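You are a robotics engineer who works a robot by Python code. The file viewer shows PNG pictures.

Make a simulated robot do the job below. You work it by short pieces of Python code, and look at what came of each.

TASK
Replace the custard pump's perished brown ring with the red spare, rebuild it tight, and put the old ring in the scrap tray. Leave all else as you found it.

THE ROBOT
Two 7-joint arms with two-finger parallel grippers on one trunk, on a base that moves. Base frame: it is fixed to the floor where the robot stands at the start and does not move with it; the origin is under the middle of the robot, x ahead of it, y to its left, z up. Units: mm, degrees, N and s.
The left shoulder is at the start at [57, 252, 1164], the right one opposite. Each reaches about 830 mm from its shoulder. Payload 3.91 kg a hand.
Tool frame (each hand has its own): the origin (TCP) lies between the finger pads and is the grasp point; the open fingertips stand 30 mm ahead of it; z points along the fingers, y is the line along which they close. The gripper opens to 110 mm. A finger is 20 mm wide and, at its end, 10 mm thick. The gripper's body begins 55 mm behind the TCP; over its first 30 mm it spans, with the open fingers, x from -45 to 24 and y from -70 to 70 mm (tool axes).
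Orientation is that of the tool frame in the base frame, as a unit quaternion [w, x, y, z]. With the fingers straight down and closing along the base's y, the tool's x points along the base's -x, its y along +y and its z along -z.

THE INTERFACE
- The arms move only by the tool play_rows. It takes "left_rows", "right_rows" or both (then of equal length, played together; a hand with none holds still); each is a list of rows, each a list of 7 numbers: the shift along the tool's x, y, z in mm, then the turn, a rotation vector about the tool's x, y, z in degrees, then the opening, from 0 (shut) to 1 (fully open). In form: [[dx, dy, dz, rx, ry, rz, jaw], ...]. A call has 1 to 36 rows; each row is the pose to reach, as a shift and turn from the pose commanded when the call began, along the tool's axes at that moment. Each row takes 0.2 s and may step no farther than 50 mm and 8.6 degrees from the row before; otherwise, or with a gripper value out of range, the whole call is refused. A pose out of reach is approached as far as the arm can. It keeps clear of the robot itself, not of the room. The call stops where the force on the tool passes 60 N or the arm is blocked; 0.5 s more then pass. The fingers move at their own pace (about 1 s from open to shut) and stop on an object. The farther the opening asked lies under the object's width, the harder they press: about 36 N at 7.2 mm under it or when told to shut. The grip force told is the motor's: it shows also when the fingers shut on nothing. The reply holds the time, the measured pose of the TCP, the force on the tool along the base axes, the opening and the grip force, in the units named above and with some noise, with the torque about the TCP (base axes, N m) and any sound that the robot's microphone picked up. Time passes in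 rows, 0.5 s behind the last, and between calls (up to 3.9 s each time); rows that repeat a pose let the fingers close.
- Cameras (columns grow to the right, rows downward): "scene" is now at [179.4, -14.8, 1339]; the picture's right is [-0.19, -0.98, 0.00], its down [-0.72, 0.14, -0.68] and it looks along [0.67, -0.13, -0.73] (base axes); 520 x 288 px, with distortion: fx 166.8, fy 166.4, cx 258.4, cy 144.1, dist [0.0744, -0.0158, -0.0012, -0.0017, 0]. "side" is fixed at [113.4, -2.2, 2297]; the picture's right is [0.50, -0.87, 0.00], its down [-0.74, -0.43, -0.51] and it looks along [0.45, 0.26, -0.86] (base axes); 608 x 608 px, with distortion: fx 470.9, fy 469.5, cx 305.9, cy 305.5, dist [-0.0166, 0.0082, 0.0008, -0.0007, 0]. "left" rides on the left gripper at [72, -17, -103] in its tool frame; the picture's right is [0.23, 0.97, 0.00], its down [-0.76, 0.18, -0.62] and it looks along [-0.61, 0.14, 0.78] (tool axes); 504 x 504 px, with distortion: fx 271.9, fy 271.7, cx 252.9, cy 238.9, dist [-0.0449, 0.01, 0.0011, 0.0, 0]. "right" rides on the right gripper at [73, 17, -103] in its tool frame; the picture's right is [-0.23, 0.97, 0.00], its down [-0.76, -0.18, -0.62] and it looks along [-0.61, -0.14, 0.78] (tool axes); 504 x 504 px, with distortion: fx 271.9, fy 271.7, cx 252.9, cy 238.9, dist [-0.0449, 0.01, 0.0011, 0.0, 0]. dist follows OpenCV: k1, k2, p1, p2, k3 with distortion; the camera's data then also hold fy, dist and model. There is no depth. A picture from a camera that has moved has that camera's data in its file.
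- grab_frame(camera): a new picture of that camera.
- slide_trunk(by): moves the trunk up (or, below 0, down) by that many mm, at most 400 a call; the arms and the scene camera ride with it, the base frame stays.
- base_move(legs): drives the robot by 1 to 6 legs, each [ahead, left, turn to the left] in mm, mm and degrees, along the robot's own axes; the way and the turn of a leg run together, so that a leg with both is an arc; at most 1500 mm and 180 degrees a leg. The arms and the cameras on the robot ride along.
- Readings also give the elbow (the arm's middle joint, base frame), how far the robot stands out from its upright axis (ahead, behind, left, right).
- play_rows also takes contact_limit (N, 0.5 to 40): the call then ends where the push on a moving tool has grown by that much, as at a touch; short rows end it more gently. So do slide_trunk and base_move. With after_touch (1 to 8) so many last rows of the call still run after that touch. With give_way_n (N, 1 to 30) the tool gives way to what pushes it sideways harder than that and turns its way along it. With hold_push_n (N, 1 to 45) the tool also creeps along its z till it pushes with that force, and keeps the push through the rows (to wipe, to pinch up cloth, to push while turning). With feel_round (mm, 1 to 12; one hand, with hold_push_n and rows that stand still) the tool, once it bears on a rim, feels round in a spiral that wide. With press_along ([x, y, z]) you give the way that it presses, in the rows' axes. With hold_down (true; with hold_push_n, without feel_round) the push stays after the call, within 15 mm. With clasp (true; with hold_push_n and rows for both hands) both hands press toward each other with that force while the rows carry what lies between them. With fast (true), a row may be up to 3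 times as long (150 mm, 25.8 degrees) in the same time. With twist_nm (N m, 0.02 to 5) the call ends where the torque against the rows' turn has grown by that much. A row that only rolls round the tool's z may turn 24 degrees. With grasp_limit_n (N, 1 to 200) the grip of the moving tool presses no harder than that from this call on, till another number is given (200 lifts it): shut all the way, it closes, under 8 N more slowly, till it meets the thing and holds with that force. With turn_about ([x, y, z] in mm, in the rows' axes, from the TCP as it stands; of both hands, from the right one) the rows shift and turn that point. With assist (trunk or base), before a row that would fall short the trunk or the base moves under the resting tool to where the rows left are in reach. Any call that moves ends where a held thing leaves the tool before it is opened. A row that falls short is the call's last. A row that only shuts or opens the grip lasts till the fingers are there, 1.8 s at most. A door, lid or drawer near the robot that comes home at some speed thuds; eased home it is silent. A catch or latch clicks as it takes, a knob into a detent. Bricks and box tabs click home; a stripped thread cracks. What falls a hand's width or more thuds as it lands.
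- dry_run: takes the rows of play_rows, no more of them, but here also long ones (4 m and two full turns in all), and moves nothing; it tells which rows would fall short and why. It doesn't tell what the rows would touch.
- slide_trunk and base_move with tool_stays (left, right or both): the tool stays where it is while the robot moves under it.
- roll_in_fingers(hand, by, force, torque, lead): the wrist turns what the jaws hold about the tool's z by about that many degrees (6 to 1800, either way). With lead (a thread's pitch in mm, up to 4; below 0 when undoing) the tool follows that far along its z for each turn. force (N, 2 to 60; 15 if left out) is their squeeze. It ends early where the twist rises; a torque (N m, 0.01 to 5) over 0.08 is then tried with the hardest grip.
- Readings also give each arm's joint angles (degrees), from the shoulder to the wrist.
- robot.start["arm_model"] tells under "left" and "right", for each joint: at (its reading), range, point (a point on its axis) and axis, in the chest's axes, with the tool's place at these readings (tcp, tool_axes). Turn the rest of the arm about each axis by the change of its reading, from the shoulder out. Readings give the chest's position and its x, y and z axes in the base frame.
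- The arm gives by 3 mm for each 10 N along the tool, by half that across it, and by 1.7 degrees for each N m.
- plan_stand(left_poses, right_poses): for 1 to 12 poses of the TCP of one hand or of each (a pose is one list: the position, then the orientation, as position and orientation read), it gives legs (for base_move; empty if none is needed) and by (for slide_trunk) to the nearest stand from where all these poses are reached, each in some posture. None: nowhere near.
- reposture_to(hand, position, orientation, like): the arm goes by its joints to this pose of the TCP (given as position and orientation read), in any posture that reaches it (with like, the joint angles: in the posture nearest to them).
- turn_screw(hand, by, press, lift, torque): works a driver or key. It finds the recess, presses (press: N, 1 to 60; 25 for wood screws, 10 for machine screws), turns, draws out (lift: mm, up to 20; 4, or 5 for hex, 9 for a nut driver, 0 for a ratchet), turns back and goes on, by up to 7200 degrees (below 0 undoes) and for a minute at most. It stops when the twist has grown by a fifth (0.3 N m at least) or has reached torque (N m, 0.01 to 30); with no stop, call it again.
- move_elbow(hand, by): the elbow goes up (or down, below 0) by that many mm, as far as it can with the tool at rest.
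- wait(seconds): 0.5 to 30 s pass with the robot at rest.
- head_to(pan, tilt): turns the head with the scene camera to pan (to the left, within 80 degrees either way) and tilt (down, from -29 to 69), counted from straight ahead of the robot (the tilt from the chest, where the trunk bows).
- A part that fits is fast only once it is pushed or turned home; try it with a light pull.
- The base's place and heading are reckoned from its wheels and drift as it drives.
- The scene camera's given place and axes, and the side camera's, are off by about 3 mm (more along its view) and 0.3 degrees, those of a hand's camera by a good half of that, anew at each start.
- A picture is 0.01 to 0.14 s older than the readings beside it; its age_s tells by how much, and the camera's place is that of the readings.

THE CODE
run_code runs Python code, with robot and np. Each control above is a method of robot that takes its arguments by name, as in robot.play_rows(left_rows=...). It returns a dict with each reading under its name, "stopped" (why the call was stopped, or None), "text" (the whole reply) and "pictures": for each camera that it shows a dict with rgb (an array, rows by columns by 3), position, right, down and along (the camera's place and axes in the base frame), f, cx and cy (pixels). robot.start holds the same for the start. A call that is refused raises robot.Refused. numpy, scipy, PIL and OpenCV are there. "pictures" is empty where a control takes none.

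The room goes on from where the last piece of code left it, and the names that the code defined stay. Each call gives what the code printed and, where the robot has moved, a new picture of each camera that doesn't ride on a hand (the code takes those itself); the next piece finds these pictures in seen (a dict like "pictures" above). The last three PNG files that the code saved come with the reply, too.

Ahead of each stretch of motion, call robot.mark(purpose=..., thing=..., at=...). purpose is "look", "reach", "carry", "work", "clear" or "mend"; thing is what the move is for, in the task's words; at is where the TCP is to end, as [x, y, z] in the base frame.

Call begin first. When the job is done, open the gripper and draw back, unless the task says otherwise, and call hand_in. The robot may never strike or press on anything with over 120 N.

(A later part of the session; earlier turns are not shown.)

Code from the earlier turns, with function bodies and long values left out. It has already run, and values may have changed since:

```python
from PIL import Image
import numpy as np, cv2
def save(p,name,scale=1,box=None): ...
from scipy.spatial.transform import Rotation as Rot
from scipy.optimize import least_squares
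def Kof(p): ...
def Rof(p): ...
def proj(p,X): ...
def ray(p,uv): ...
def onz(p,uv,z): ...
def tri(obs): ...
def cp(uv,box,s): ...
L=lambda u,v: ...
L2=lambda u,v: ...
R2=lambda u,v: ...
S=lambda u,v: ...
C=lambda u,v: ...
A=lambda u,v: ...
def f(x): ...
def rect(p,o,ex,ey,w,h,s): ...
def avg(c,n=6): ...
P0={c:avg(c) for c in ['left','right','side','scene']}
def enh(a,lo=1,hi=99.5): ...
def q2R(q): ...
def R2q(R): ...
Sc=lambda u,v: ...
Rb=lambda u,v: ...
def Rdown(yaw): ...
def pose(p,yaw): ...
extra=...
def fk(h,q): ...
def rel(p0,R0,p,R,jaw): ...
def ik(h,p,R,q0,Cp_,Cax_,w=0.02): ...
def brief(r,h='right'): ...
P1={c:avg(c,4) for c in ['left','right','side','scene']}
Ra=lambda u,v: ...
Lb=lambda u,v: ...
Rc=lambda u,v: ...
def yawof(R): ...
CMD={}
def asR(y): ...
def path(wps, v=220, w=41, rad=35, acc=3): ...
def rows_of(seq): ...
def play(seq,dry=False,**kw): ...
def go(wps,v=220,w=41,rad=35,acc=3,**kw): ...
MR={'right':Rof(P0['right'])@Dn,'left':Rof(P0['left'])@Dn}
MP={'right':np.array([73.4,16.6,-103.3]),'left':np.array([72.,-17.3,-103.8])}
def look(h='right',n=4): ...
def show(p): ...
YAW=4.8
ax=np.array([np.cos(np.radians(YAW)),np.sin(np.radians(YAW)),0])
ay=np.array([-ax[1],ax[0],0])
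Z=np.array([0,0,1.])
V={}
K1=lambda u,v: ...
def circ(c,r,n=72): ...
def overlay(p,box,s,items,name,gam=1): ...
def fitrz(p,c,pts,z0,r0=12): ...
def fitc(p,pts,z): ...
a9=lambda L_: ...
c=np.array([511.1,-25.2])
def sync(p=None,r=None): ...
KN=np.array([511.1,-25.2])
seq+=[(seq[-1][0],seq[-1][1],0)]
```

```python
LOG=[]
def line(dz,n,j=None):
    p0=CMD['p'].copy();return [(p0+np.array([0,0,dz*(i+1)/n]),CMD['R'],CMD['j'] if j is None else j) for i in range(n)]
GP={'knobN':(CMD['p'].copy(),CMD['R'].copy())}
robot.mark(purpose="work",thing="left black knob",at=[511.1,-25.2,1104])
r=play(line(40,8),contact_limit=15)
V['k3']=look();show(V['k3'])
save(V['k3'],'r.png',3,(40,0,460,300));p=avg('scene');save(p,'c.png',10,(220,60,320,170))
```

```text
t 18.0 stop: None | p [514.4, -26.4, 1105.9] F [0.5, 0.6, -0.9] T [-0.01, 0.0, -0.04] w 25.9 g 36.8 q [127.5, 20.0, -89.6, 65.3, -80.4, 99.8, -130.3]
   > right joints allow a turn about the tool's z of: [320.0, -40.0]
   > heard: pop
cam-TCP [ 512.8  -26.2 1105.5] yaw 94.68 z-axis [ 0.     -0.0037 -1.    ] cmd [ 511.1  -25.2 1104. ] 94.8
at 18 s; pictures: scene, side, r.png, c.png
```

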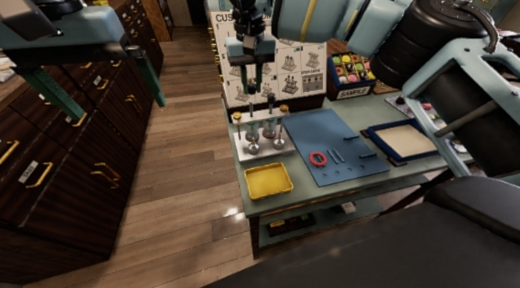

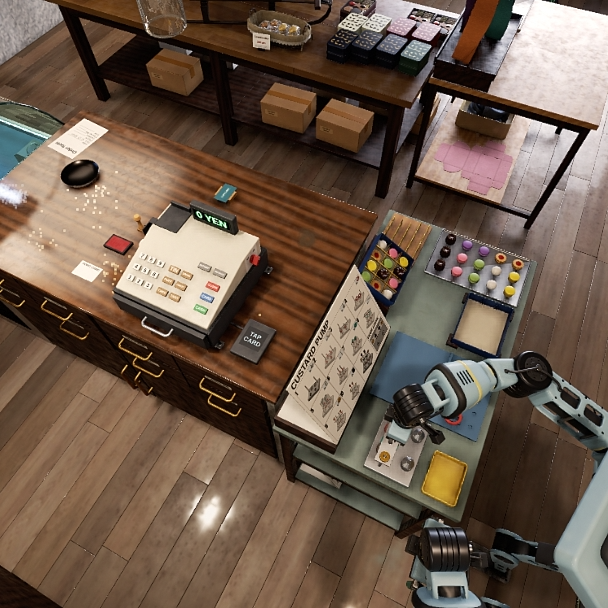

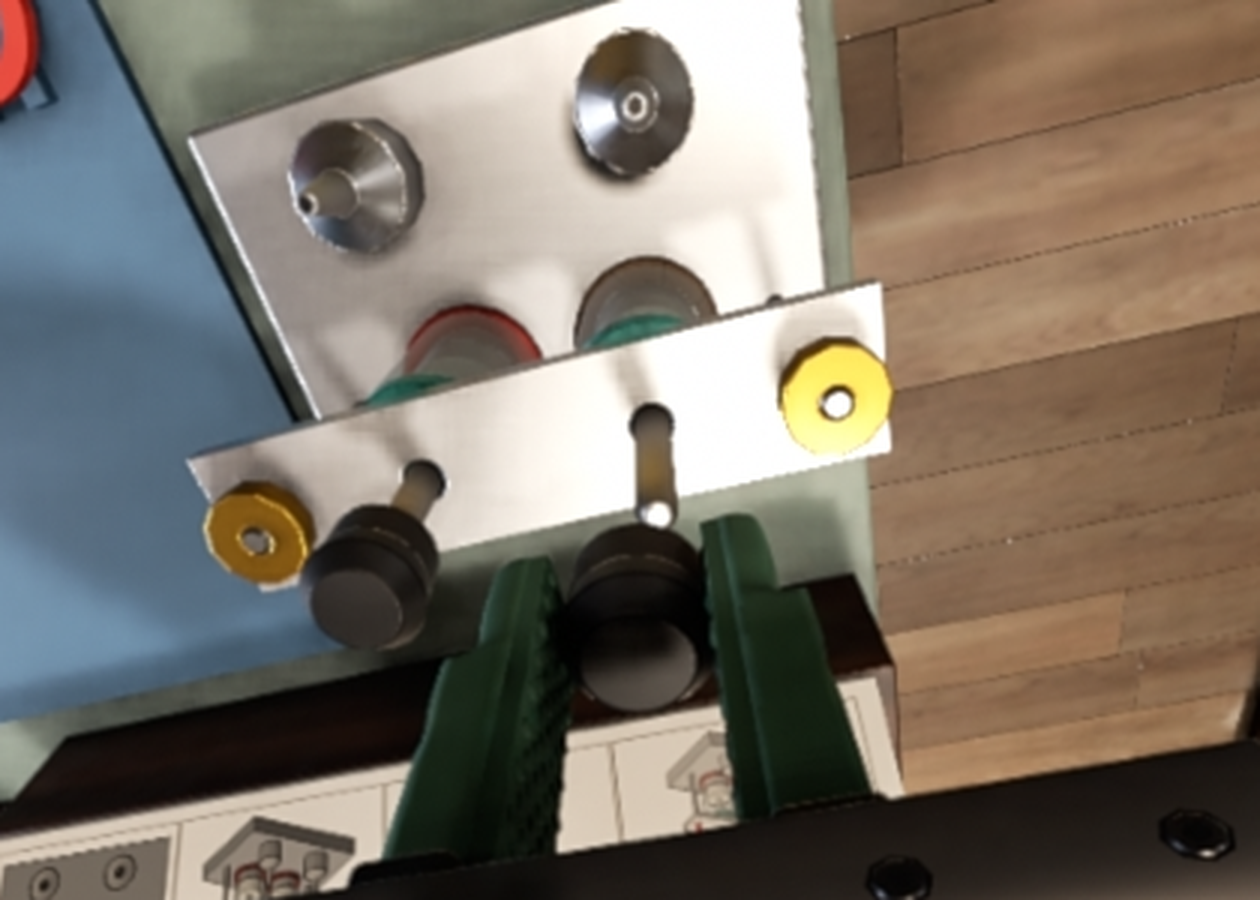

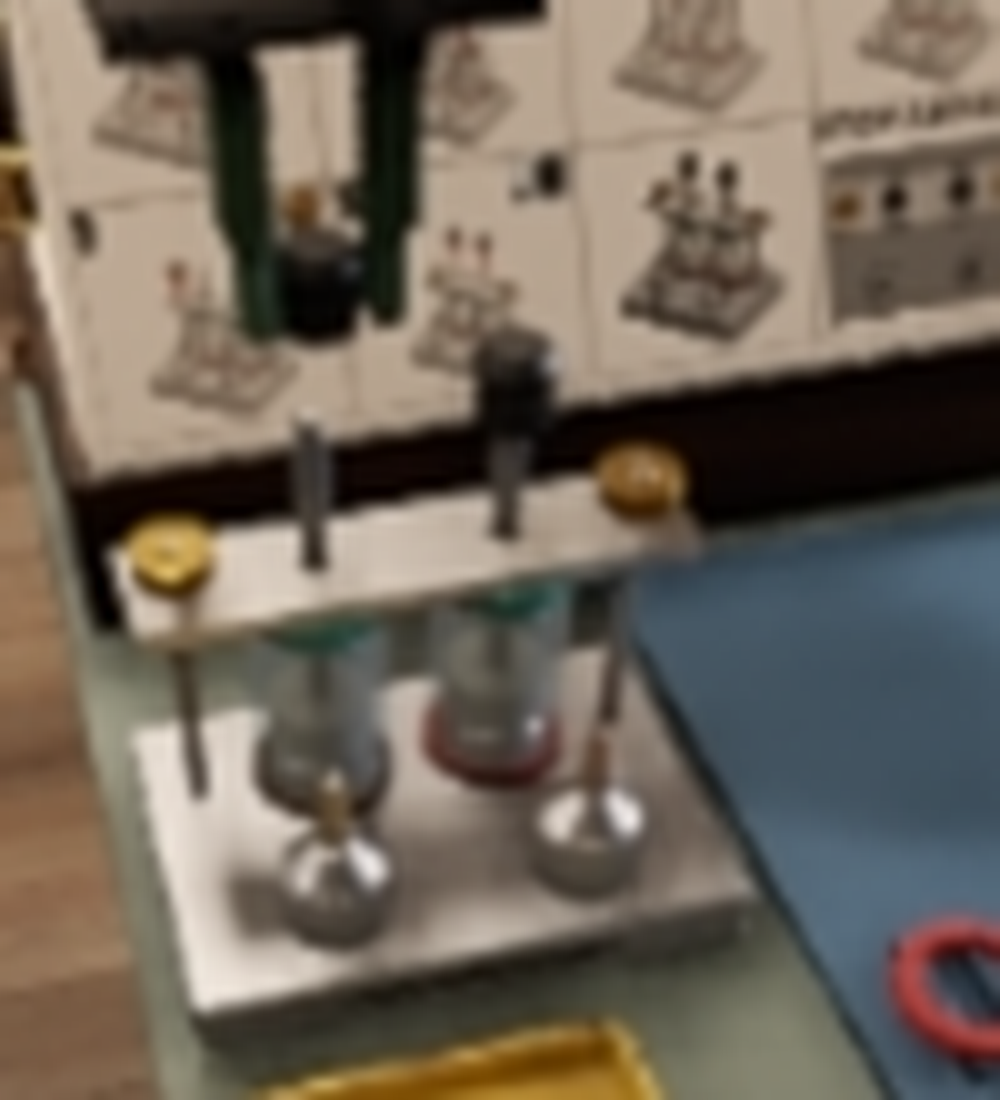

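```python
KK=lambda k,u,v:(V[k],cp((u,v),(40,0),3))
OBS={'nutN':[Ra(1131,876),Lb(440,1120),K1(825,398),KK('k2',864,466),KK('k3',837,402)],
'nutF':[Ra(233,988),K1(233,534),KK('k2',191,618),KK('k3',256,540)],
'plNR':[Ra(1203,718),Lb(598,975),K1(872,278),KK('k2',918,326),KK('k3',882,282)],
'plFR':[Ra(133,858),K1(165,453),KK('k2',111,526),KK('k3',187,460)],
'plNL':[K1(880,449),KK('k2',923,516),KK('k3',890,451)],
'nozN':[Ra(866,430),Lb(293,497),K1(621,94),KK('k2',626,114),KK('k3',635,105)],
'nozF':[Ra(358,507),K1(288,189),KK('k2',243,229),KK('k3',307,203)],
'bFR':[Ra(66,252),K1(171,124),KK('k2',125,149),KK('k3',188,136)],
'bNR':[Ra(1088,82),Lb(884,326)]}
def moved(p,d):
    q=dict(p);R=Rot.from_rotvec(np.radians(d[3:])).as_matrix()
    piv=p.get('tp',p['position'])
    q['position']=piv+R@(p['position']-piv)+d[:3]
    for k in ['right','down','along']: q[k]=R@p[k]
    return q
def ba(OBS,sp=.8,sr=.2,spx=.35):
    cams=[];
    for o in OBS.values():
        for p,_ in o:
            if not any(p is c for c in cams): cams.append(p)
    idx=lambda p:[i for i,c in enumerate(cams) if c is p][0]
    names=list(OBS);X0=np.array([tri(OBS[n])[0] for n in names])
    def f(x):
        X=x[:3*len(names)].reshape(-1,3);D=x[3*len(names):].reshape(-1,6);cs=[moved(c,d) for c,d in zip(cams,D)]
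        res=[(proj(cs[idx(p)],X[i])[0]-uv)/spx for i,n in enumerate(names) for p,uv in OBS[n]]
        return np.concatenate(res+[(D/np.array([sp]*3+[sr]*3)).ravel()])
    r=least_squares(f,np.concatenate([X0.ravel(),np.zeros(6*len(cams))]))
    X=r.x[:3*len(names)].reshape(-1,3);D=r.x[3*len(names):].reshape(-1,6)
    print('rms',np.sqrt(np.mean(r.fun**2)).round(2))
    for n,x in zip(names,X): print(n,x.round(1))
    for c,d in zip(cams,D): print(c['position'].round(0),d.round(2))
    return dict(zip(names,X))
XP=ba(OBS)
print('rod top',[onz(*KK('k3',657,514),z).round(1) for z in (1040,1044,1048)])
```

```text
rms 0.5
nutN [ 463.8  -30.2 1002.4]
nutF [ 624.3  -15.6 1000.9]
plNR [449.4 -52.5 986.2]
plFR [640.8 -36.5 987.7]
plNL [446.3  -9.5 987.5]
nozN [504.7 -96.6 957. ]
nozF [594.2 -89.2 957.3]
bFR [ 650.9 -110.4  888.1]
bNR [ 452.7 -126.8  886.9]
[ 564. -298. 1281.] [-0.32  0.06 -0.04  0.02  0.13  0.02]
[ 298. -250. 1285.] [ 0.05  0.    0.65  0.07 -0.09 -0.07]
[ 500.  -98. 1206.] [-0.49  0.09 -0.49 -0.03  0.03  0.11]
[ 500. -101. 1168.] [ 0.31 -0.44  0.2  -0.06 -0.17  0.04]
[ 502. -100. 1209.] [ 0.44  0.29 -0.32  0.18  0.   -0.02]
rod top [array([ 509.9,  -24.2, 1040. ]), array([ 509.7,  -26. , 1044. ]), array([ 509.6,  -27.8, 1048. ])]
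at 18 s; pictures: none, as the robot has not moved
```

```python
M0=np.array([687,-249,0.]);mat=lambda u_,v_,z:M0+u_*ax+v_*ay+z*Z
CMD['p']=np.array([512.5,-26.0,1105.6])
kN=mat(45,150,0)
robot.mark(purpose="carry",thing="left black knob",at=list(mat(45,150,898)))
wp=[([690,-92,1106],YAW+90,0),(kN+Z*1000,YAW+90,0),(kN+Z*908,YAW+90,0)]
go(wp,rad=70)
r=play(line(-16,8),contact_limit=3)
V['m1']=look();show(V['m1'])
save(V['m1'],'r.png',2)
```

```text
t 20.8 stop: None | p [720.0, -94.7, 908.9] F [-0.3, -0.1, -0.7] T [0.0, 0.0, 0.03] w 25.9 g 35.6 q [109.4, 57.3, -95.5, 99.2, -93.8, 81.3, -134.3]
   > right joints allow a turn about the tool's z of: [300.0, -30.0]
t 22.4 stop: stopped in row 6 (right hand): the force on the tool changed by as much as was asked; the commanded pose now lies on the row's line, as far along as the tool got | p [720.3, -94.8, 899.9] F [0.8, 0.4, -0.8] T [-0.03, 0.01, 0.0] w 25.9 g 36.0 q [108.6, 57.2, -95.6, 98.9, -94.3, 80.6, -134.3]
   > right joints allow a turn about the tool's z of: [300.0, -30.0]
   > stopped in row 6 (right hand): the force on the tool changed by as much as was asked; the commanded pose now lies on the row's line, as far along as the tool got
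cam-TCP [718.9 -94.7 900.9] yaw 94.54 z-axis [-1.0e-04 -2.3e-03 -1.0e+00] cmd [719.3 -95.8 892. ] 94.8
at 22 s; pictures: scene, side, r.png
```

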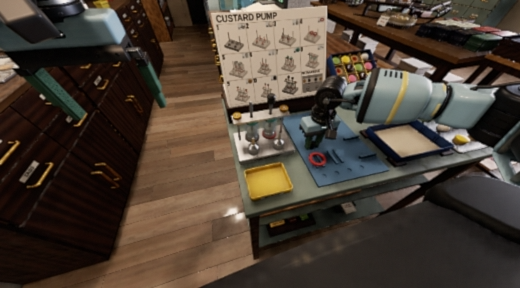

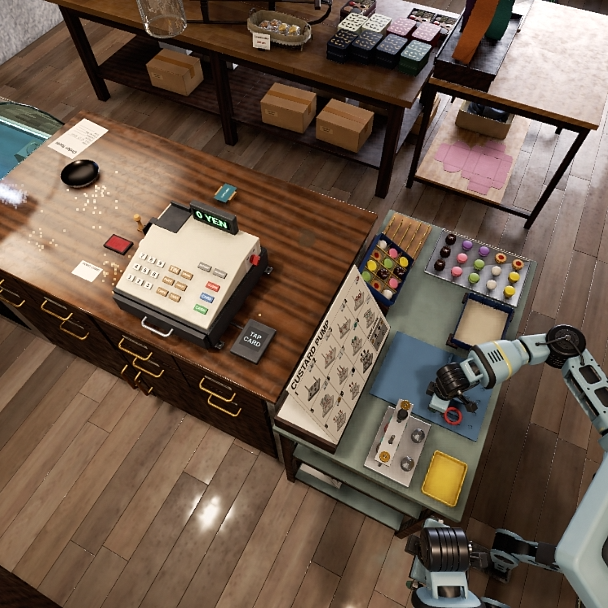

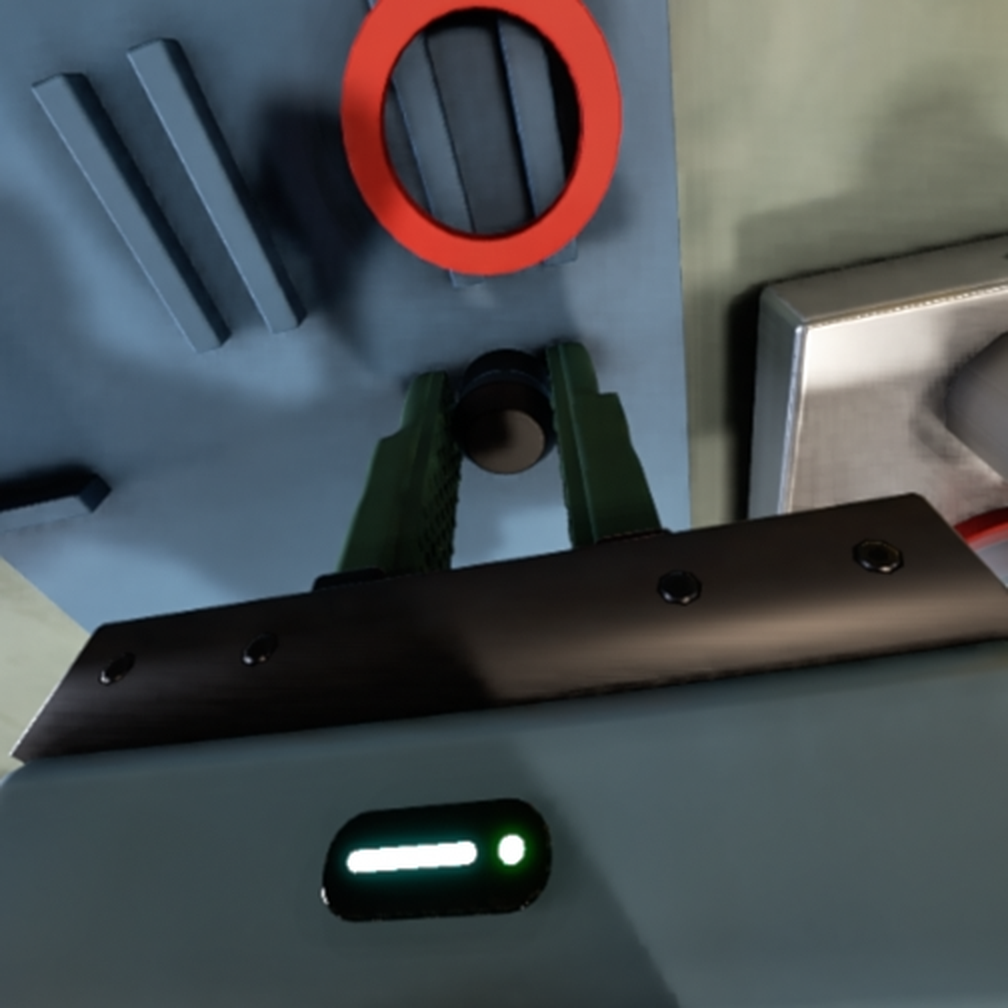

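```python
CMD['p']=np.array([719.3,-95.8,900.0])
PK={'knobN':(CMD['p'].copy(),YAW+90)}
def play(seq,dry=False,**kw):
    rows=rows_of(seq)
    if dry: print(len(rows),robot.dry_run(right_rows=rows)['text']);return
    p0=CMD['p'].copy()
    r=robot.play_rows(right_rows=rows,**kw)
    CMD['p']=np.array(seq[-1][0],float);CMD['R']=asR(seq[-1][1]);CMD['j']=seq[-1][2]
    c=look(n=1);m=(2*c['tp']+np.array(r['right_position']))/3
    r['m']=m
    if r['stopped']:
        pts=[p0]+[np.array(s[0],float) for s in seq];best=None
        for a,b in zip(pts[:-1],pts[1:]):
            d=b-a;t=np.clip((m-a)@d/max(d@d,1e-9),0,1);x=a+t*d
            if best is None or np.linalg.norm(x-m)<np.linalg.norm(best-m): best=x
        CMD['p']=best
    else: LOG.append(m-CMD['p'])
    print('t',r['time_s'],'| m',m.round(1),'m-cmd',(m-CMD['p']).round(1),'yaw %.1f'%yawof(c['tR']),'tilt',np.degrees(c['tR'][:2,2]).round(2),'F',r['right_contact_force'],'T',r['right_torque'],'w',r['right_grip_width'],'g',r['right_grasp_force'],'j7',r['right_joint angles'][6])
    extra(r);return r
def extra(r):
    for l in r['text'].split('\n'):
        if not(l.startswith(('left_','right_','time_s','trunk travel','robot x','stands out','chest','head pan','right joints allow'))): print('   >',l)
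def hold(j,n=1): return [(CMD['p'].copy(),CMD['R'],j)]*n
def then(seq,j,n=1): return seq+[(seq[-1][0],seq[-1][1],j)]*n
def pathj(j0,wps,**k):
    j=CMD['j'];CMD['j']=j0;s=path(wps,**k);CMD['j']=j;return s
robot.mark(purpose="clear",thing="left black knob",at=list(kN+Z*960))
KF=np.array([578.3,-19.9])
play(hold(40)+pathj(40,[(kN+Z*1090,YAW+90,44),([*KF,1112],YAW+90,44),([*KF,1100],YAW+90,44)],rad=60)) if False else None
seq=hold(40)+pathj(40,[(kN+Z*1105,YAW+90,44),([*KF,1105],YAW+90,44)],rad=70)
robot.mark(purpose="reach",thing="right black knob",at=[*KF,1064])
r=play(seq)
V['k4']=look();show(V['k4'])
overlay(V['k4'],(130,60,400,260),5,[circ([*KF,1057],10),circ([*KF,1030],12.5)],'a.png',.7)
m2=lambda L_:[cp(uv,(0,0),2) for uv in L_]
for z in (878,880,882): print(z,fitc(V['m1'],m2([(342,112),(622,115),(482,275),(385,225),(590,205),(372,10),(590,20)]),z),fitc(V['m1'],m2([(383,120),(581,115),(485,239),(480,6)]),z),onz(*Rc(1128,557),z).round(1))
```

```text
t 25.4 | m [ 576.3  -20.2 1104.4] m-cmd [-2.  -0.3 -0.6] yaw 94.5 tilt [-0.05 -0.13] F [-0.4, 0.0, -0.6] T [-0.01, 0.01, -0.02] w 44.1 g 0.1 j7 -134.1
cam-TCP [ 575.3  -19.9 1104.2] yaw 94.54 z-axis [-8.0e-04 -2.2e-03 -1.0e+00] cmd [ 578.3  -19.9 1105. ] 94.8
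878 (array([ 715.37, -157.26,   27.46]), np.float64(0.95)) (array([ 714.96, -157.27,   19.96]), np.float64(0.23)) [ 718.7 -156.6  878. ]
880 (array([ 715.26, -157.45,   27.02]), np.float64(0.93)) (array([ 714.86, -157.45,   19.65]), np.float64(0.23)) [ 717.9 -157.3  880. ]
882 (array([ 715.15, -157.63,   26.59]), np.float64(0.92)) (array([ 714.75, -157.64,   19.33]), np.float64(0.23)) [ 717.1 -158.   882. ]
at 25 s; pictures: scene, side, a.png
```

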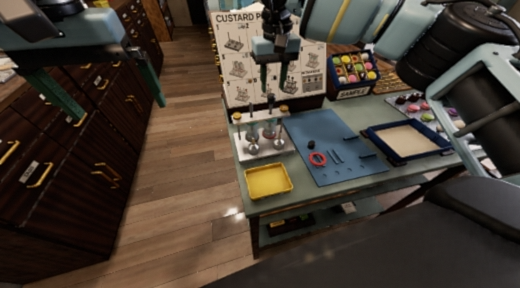

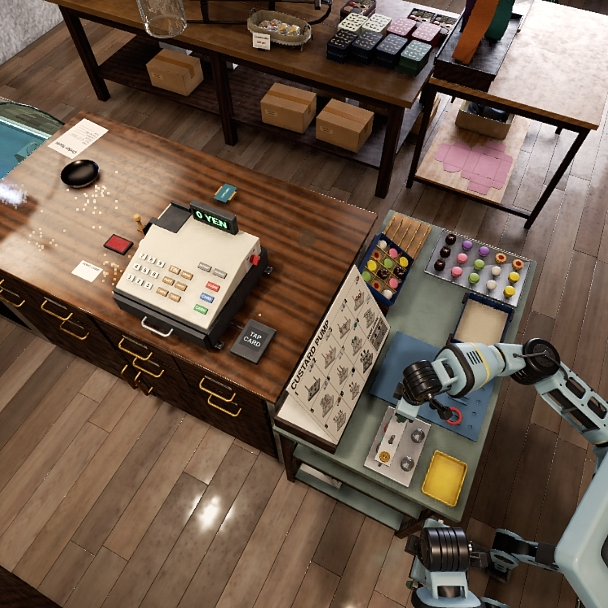

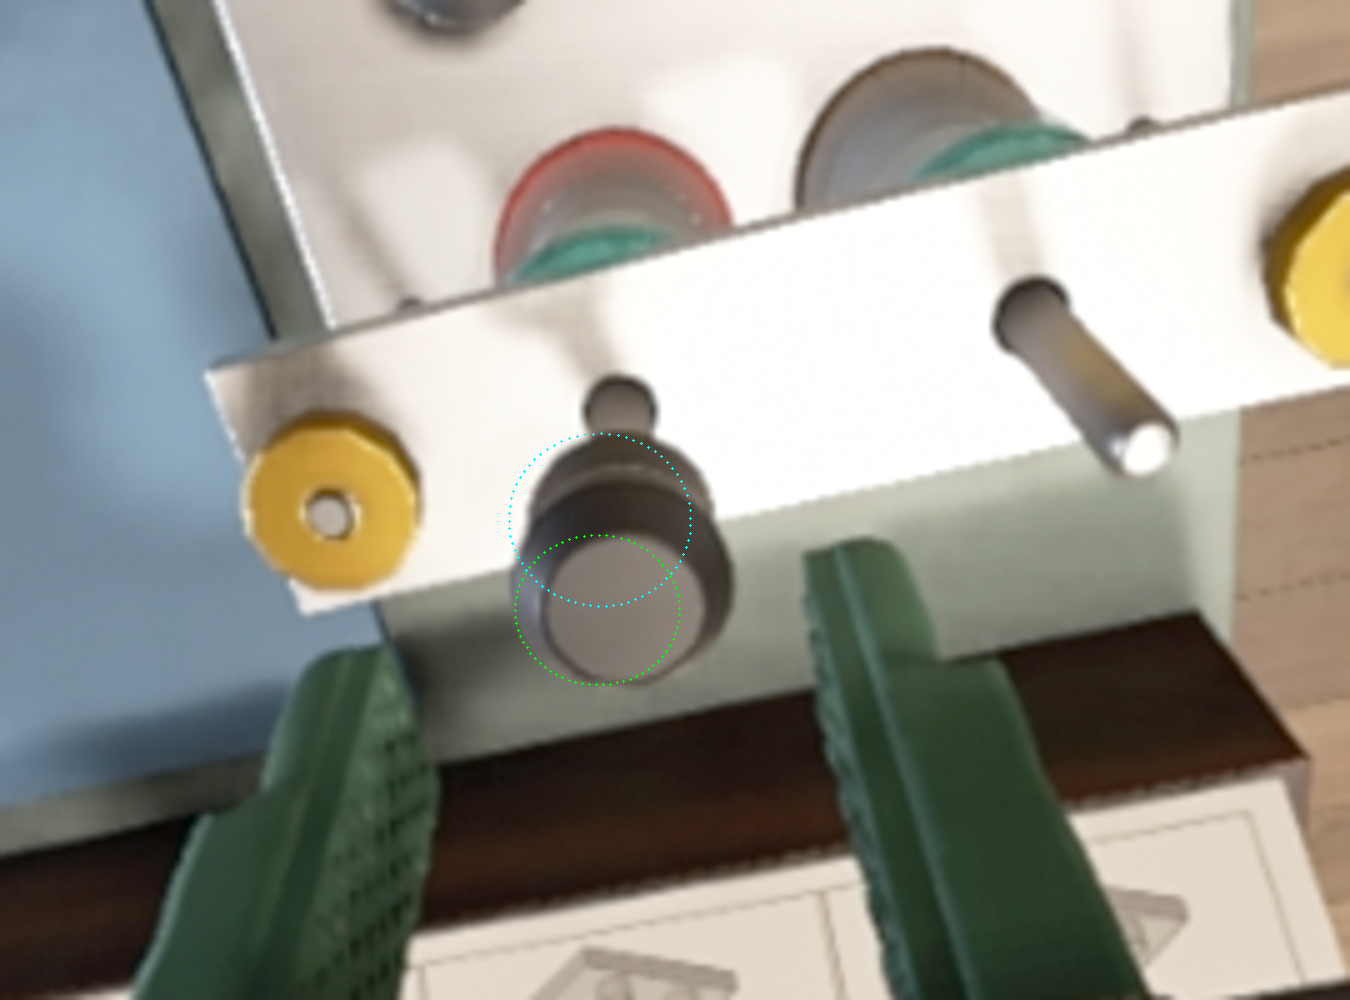

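```python
K4=lambda u,v:(V['k4'],cp((u,v),(130,60),5))
OBS['nutF'].append(K4(329,513));OBS['plFR'].append(K4(204,374))
OBS['holeF']=[K1(405,476),KK('k2',385,548),KK('k3',424,483),K4(620,412)]
OBS['holeN']=[(V['k1'],cp((339,537),(215,80),9)),KK('k2',647,486),KK('k3',652,424),K4(1030,316)]
OBS['knobF']=[K1(328,603),KK('k2',285,727),KK('k3',356,607),K4(625,611)]
OBS['rodtopN']=[KK('k3',657,514),K4(1146,447)]
OBS['plFL']=[K4(303,612),K1(243,587),KK('k3',262,591)]
XP=ba(OBS,sp=1.)
save(V['k4'],'r.png',2)
```

```text
rms 0.55
nutN [ 463.6  -30.6 1003.1]
nutF [ 623.5  -16.2 1002. ]
plNR [449.3 -52.8 987. ]
plFR [640.4 -36.8 988.2]
plNL [446.5 -10.3 989.2]
nozN [504.5 -96.8 957.9]
nozF [593.7 -89.5 958.3]
bFR [ 650.2 -110.7  889.5]
bNR [ 452.5 -126.9  887.9]
holeF [576.3 -20.2 987.9]
holeN [510.4 -25.6 985.4]
knobF [ 575.8  -20.9 1058.4]
rodtopN [ 510.   -25.5 1043. ]
plFL [636.9   6.2 988.3]
[ 564. -298. 1281.] [-0.57  0.23 -0.08  0.04  0.15  0.04]
[ 298. -250. 1285.] [ 0.14  0.02  0.95  0.08 -0.09 -0.08]
[ 500.  -98. 1206.] [-0.96  0.17 -0.56 -0.12 -0.07  0.06]
[ 500. -101. 1168.] [ 0.14 -0.45  0.58 -0.17 -0.15  0.05]
[ 502. -100. 1209.] [ 0.26  0.19 -0.27  0.13  0.02 -0.03]
[ 565.  -94. 1208.] [ 0.99 -0.16 -0.62  0.22  0.03  0.06]
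at 25 s; pictures: r.png
```

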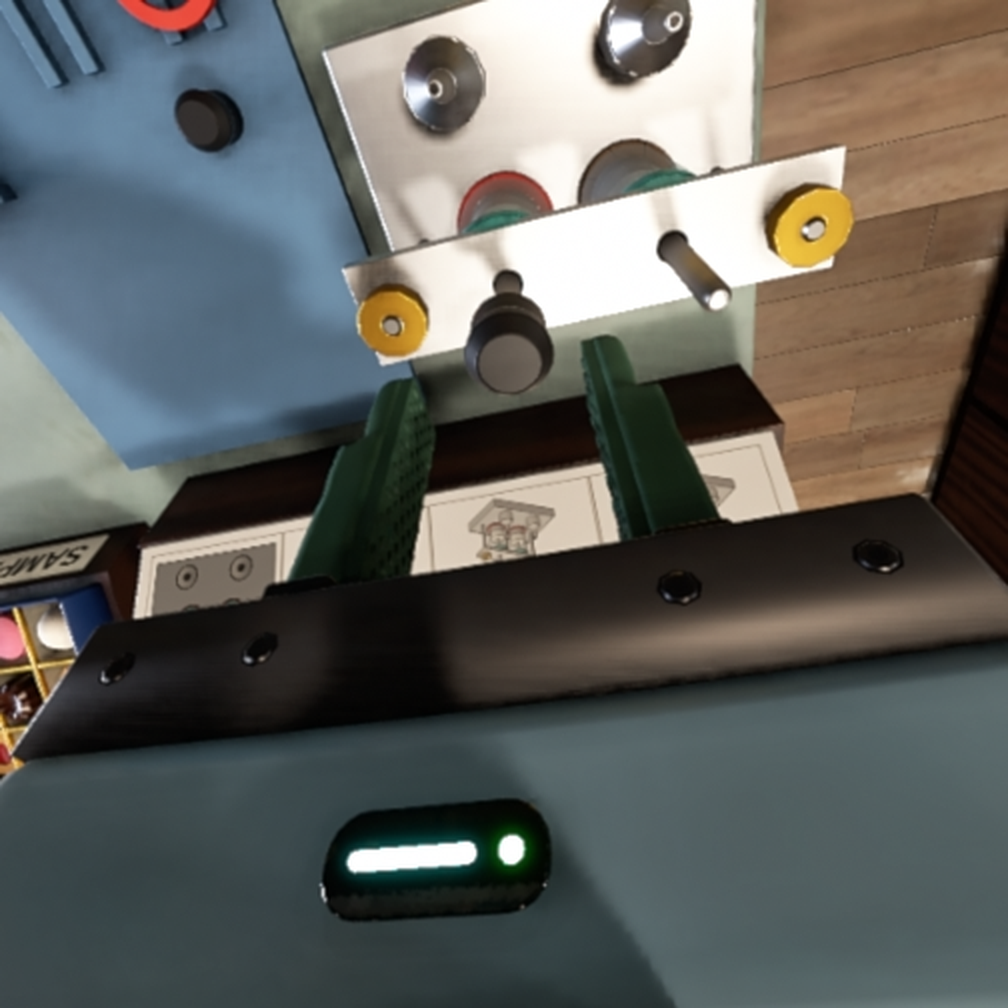

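```python
def tool_on(p,uv,axis,val):
    d=p['tR'].T@ray(p,uv);o=p['tR'].T@(p['position']-p['tp']);return o+d*(val-o[axis])/d[axis]
print('held knob top',[tool_on(V['k3'],KK('k3',639,663)[1],2,z).round(1) for z in (6,8,10)])
def T(p,X): return p['tp']+np.atleast_2d(X)@p['tR'].T
def seg(a,b,n=25): return np.linspace(a,b,n)
def fingers(p,w):
    out=[]
    for s in (-1,1):
        y=s*w/2
        out.append(T(p,np.concatenate([seg([10,y,30],[-10,y,30]),seg([10,y,30],[10,y,-40]),seg([-10,y,30],[-10,y,-40]),seg([10,y,30],[10,y+s*10,30],8)])))
    return out
overlay(V['k4'],(150,150,370,300),6,fingers(V['k4'],44.1),'a.png',.55)
p=dict(P1['right']);p['tR']=Rof(p).T@MR['right'];p['tp']=p['position']-p['tR']@MP['right']
overlay(p,(60,140,480,320),3,fingers(p,110),'b.png',.55)
```

```text
held knob top [array([-0.4, -0.9,  6. ]), array([-1.8, -1.2,  8. ]), array([-3.1, -1.5, 10. ])]
at 25 s; pictures: a.png, b.png
```

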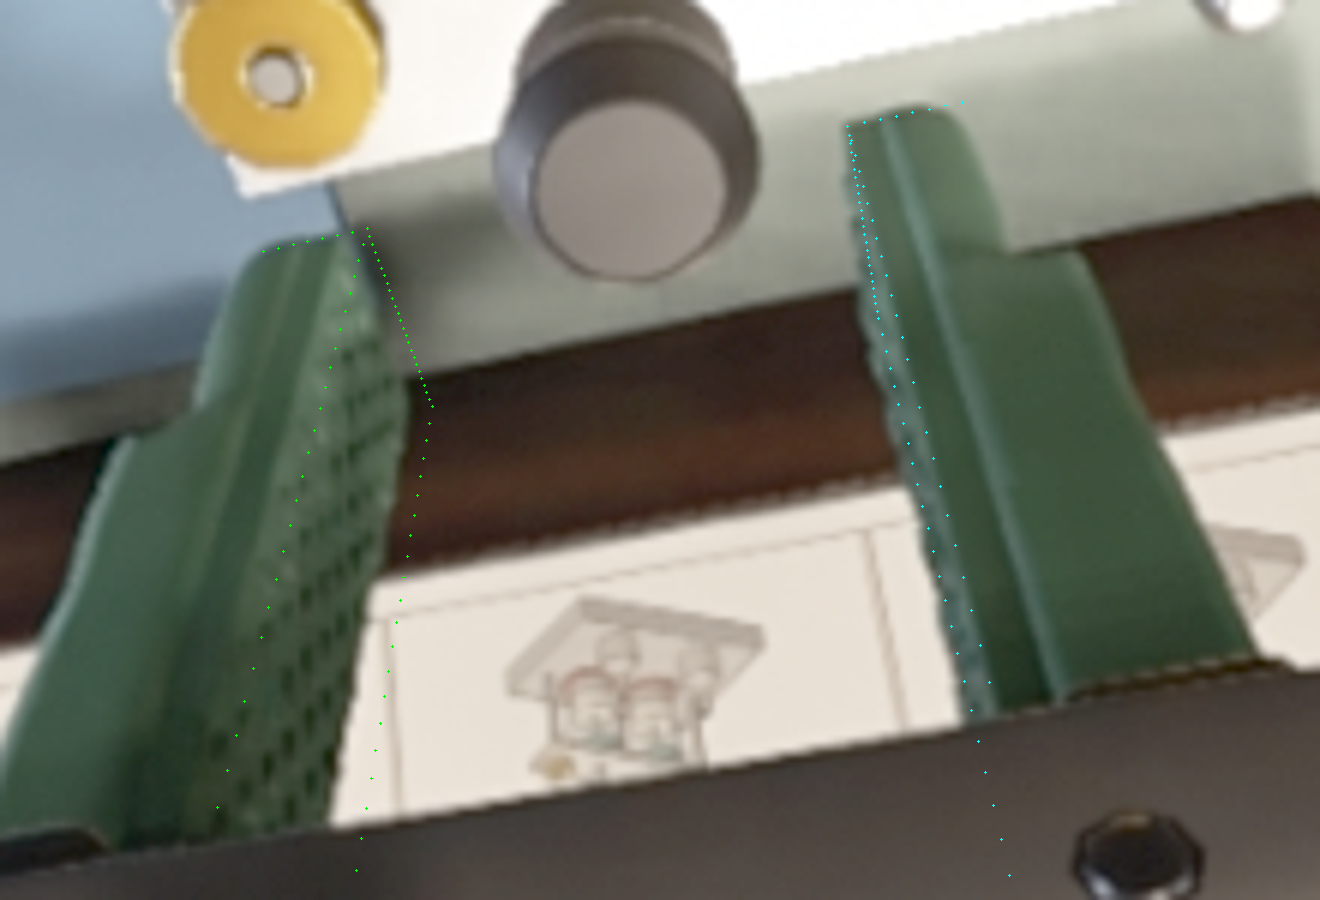

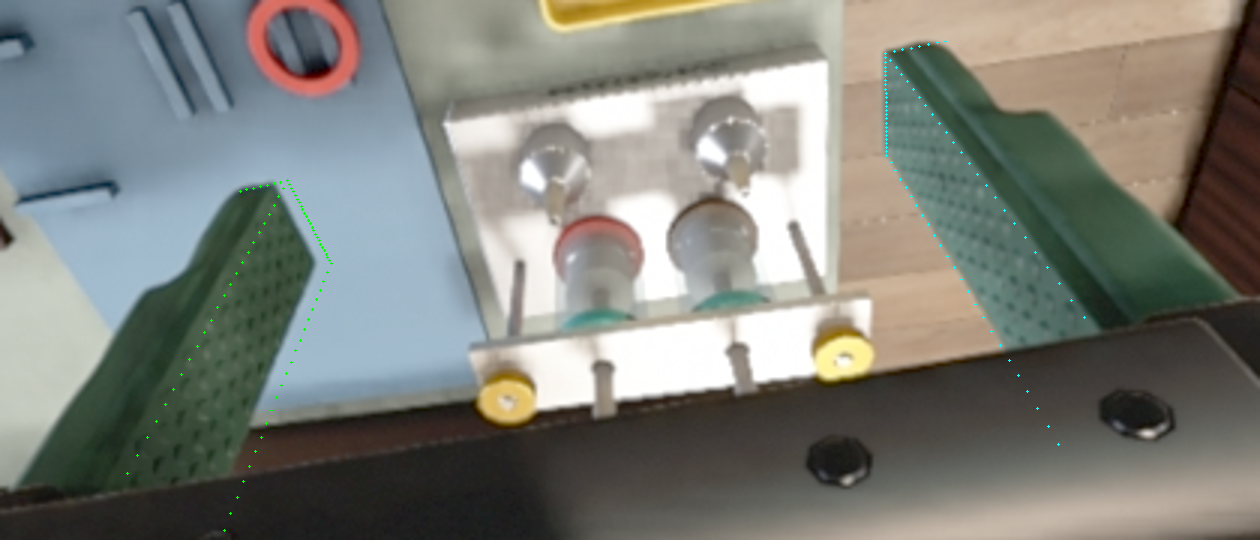

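```python
p110=p
overlay(p110,(130,190,180,240),16,[],'a.png',.5)
overlay(p110,(340,145,390,200),16,[],'b.png',.5)
overlay(V['k4'],(185,160,325,230),10,[],'c.png',.5)
```

```text
at 25 s; pictures: a.png, b.png, c.png
```

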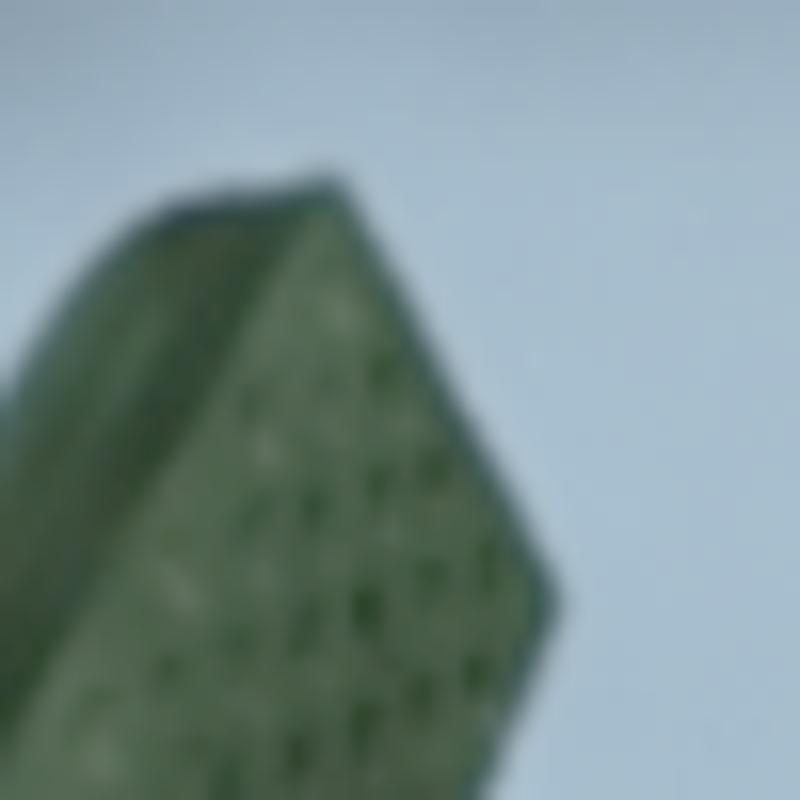

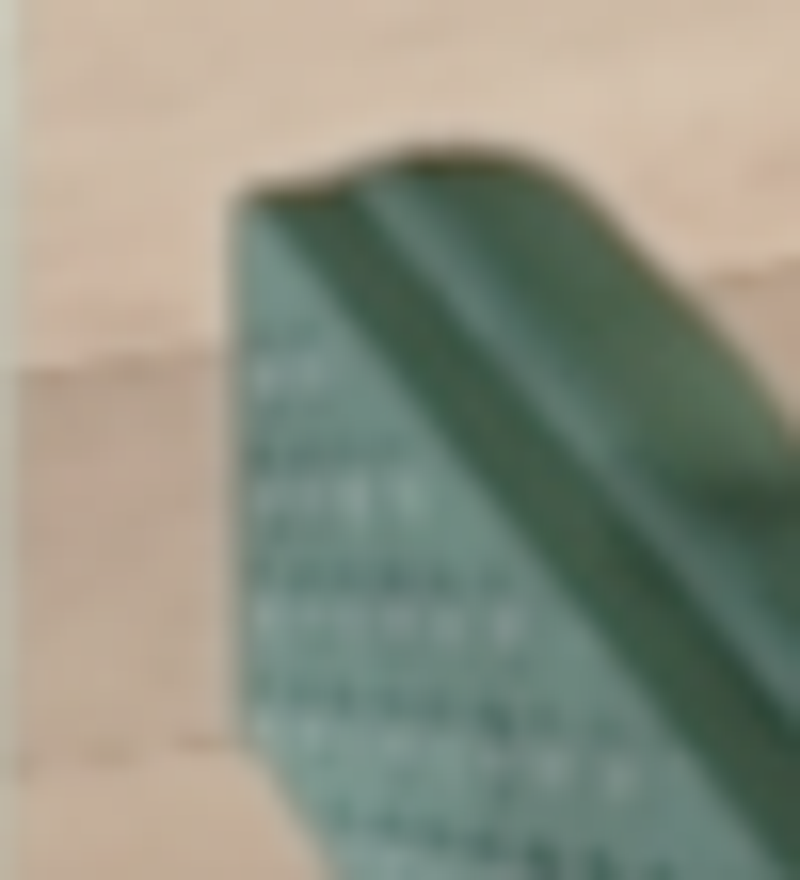

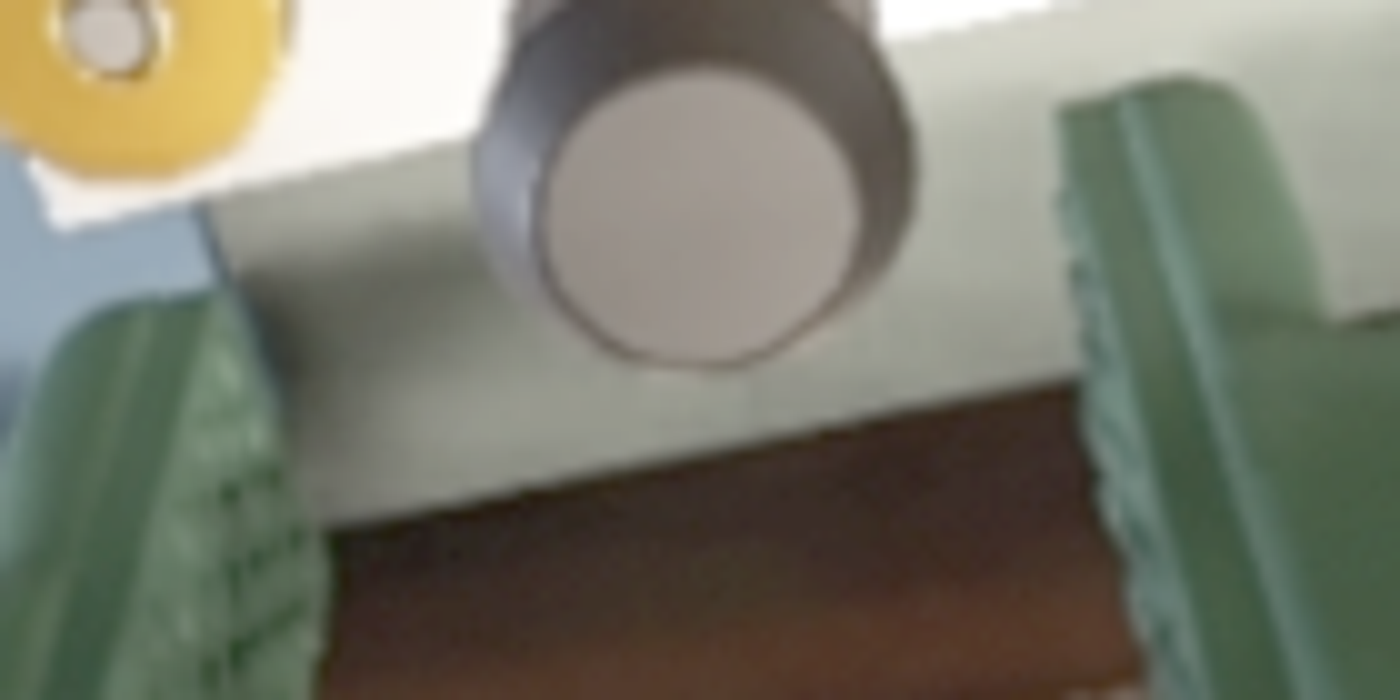

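```python
FO=[(110,-1,1,cp((335,172),(130,190),16)),(110,-1,-1,cp((566,600),(130,190),16)),(110,1,1,cp((233,190),(340,145),16)),(110,1,-1,cp((238,745),(340,145),16)),
(44.1,-1,1,cp((228,282),(185,160),10)),(44.1,-1,-1,cp((335,575),(185,160),10)),(44.1,1,1,cp((1057,105),(185,160),10))]
def toolcam(d):
    q=dict(P0['right']);R=Rot.from_rotvec(np.radians(d[3:6])).as_matrix()
    q['position']=MP['right']+d[:3];M=MR['right']@R.T
    q['right'],q['down'],q['along']=M;return q
def fres(d):
    q=toolcam(d)
    return np.concatenate([(proj(q,[sx*d[7],s*(w/2+d[6]),30+d[8]])[0]-uv)/.4 for w,s,sx,uv in FO]+[d[:3]/1.7,d[3:6]/.17,[d[6]/.7,(d[7]-10)/.7,d[8]/.5]])
r_=least_squares(fres,np.array([0,0,0,0,0,0,0,10.,0]));print(r_.x.round(2),r_.fun.round(1))
print(np.sqrt(np.diag(np.linalg.inv(r_.jac.T@r_.jac))).round(2))
DM=r_.x[:6].copy()
```

```text
[-1.38  0.67  1.64 -0.1  -0.01 -0.16  0.45  9.81 -0.14] [ 1.1 -1.   1.4  1.1  1.   1.   0.5 -1.3 -1.4 -0.1 -0.7  0.2 -1.5  0.2
 -0.8  0.4  1.  -0.6 -0.1 -0.9  0.6 -0.3 -0.3]
[0.51 0.44 0.76 0.14 0.16 0.11 0.2  0.1  0.48]
at 25 s; pictures: none, as the robot has not moved
```

```python
def corr(p,d=None):
    d=DM if d is None else d
    if 'tR' not in p:
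        p=dict(p);p['tR']=Rof(p).T@MR['right'];p['tp']=p['position']-p['tR']@MP['right']
    q=dict(p);c=toolcam(d)
    q['position']=p['tp']+p['tR']@c['position']
    for k in ['right','down','along']: q[k]=p['tR']@c[k]
    return q
def look(h='right',n=4):
    p=avg(h,n); p['tR']=Rof(p).T@MR[h]; p['tp']=p['position']-p['tR']@MP[h]
    return corr(p) if h=='right' else p
KF=np.array([575.6,-19.8])
seq=then(path([([*KF,1064.3],YAW+90,38)],v=120),0)
r=play(seq)
GP['knobF']=r['m'].copy();V['k5']=look()
robot.mark(purpose="work",thing="right black knob",at=[*KF,1104])
r=play(line(36,8),contact_limit=15)
V['k6']=look()
save(V['k5'],'a.png',3,(40,0,460,300));save(V['k6'],'r.png',3,(40,0,460,300))
```

```text
t 26.9 | m [ 574.2  -18.9 1064.2] m-cmd [-1.4  0.9 -0.1] yaw 94.5 tilt [-0.09 -0.07] F [-0.2, 0.7, -0.3] T [0.02, -0.02, 0.03] w 26.1 g 35.5 j7 -133.1
t 28.9 | m [ 575.2  -19.2 1097.5] m-cmd [-0.4  0.6 -2.8] yaw 94.5 tilt [-0.14 -0.3 ] F [-1.6, 0.8, -9.0] T [-0.07, 0.08, 0.0] w 25.7 g 36.1 j7 -133.8
at 29 s; pictures: scene, side, a.png, r.png
```

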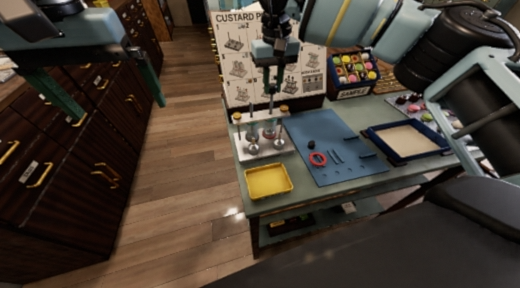

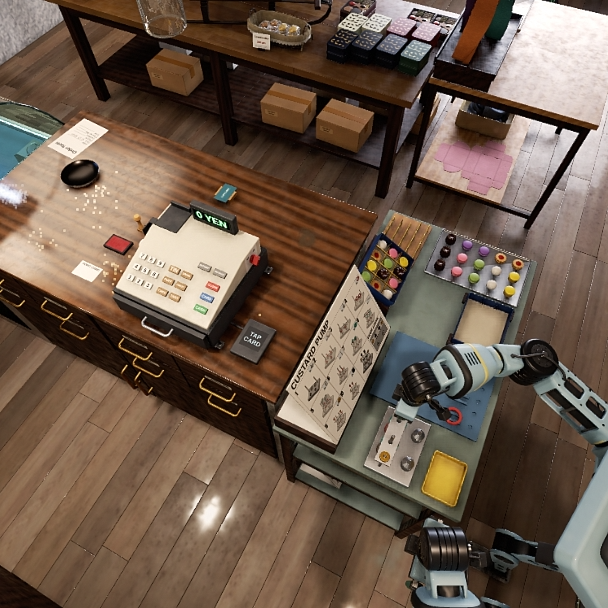

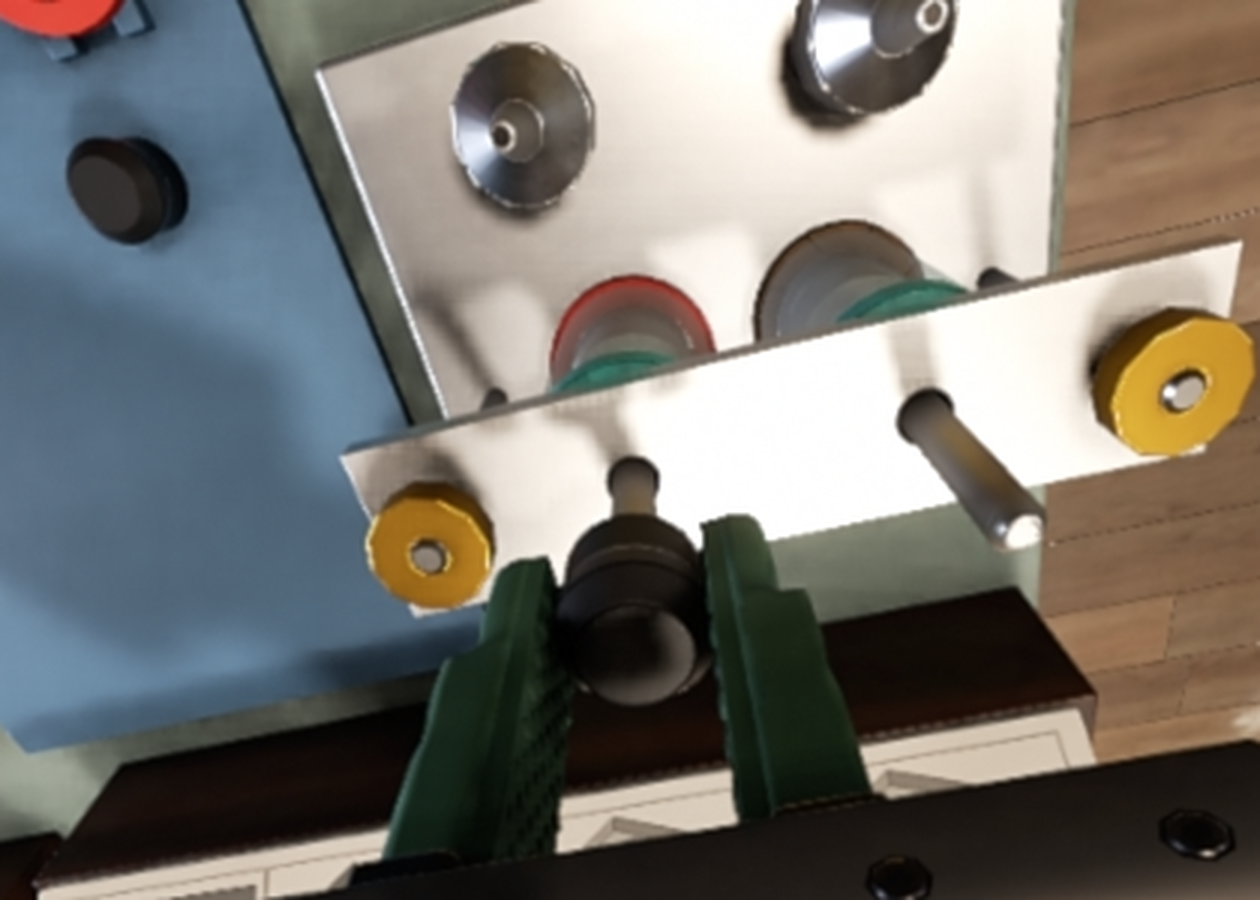

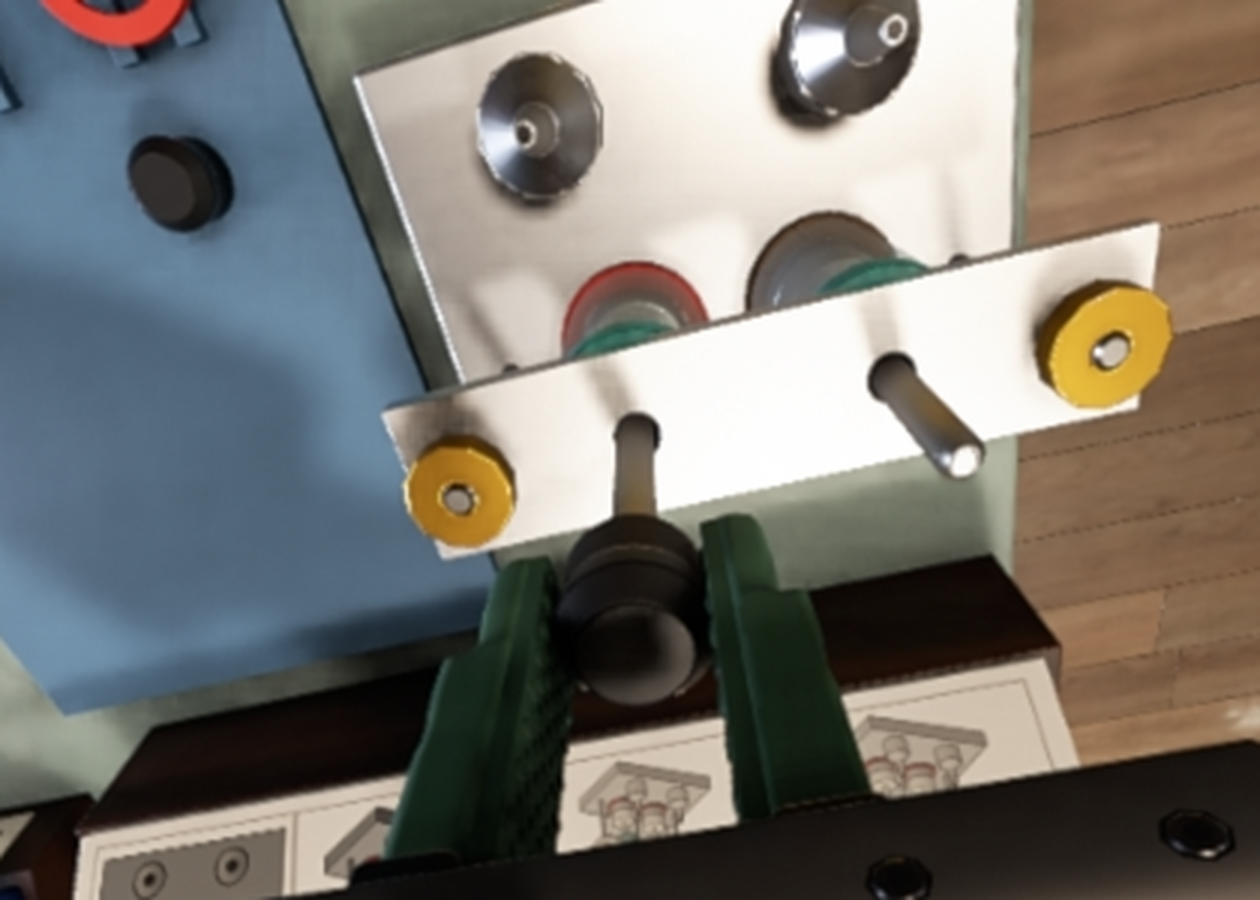

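```python
r=play(line(8,3),contact_limit=12)
V['k7']=look();save(V['k7'],'r.png',3,(40,0,460,300))
```

```text
t 29.8 | m [ 575.5  -20.7 1108.9] m-cmd [-0.1 -0.9  0.6] yaw 94.6 tilt [-0.23  0.01] F [-0.2, -0.6, 0.1] T [0.02, -0.01, 0.0] w 25.7 g 36.0 j7 -134.1
   > heard: pop
at 30 s; pictures: scene, side, r.png
```

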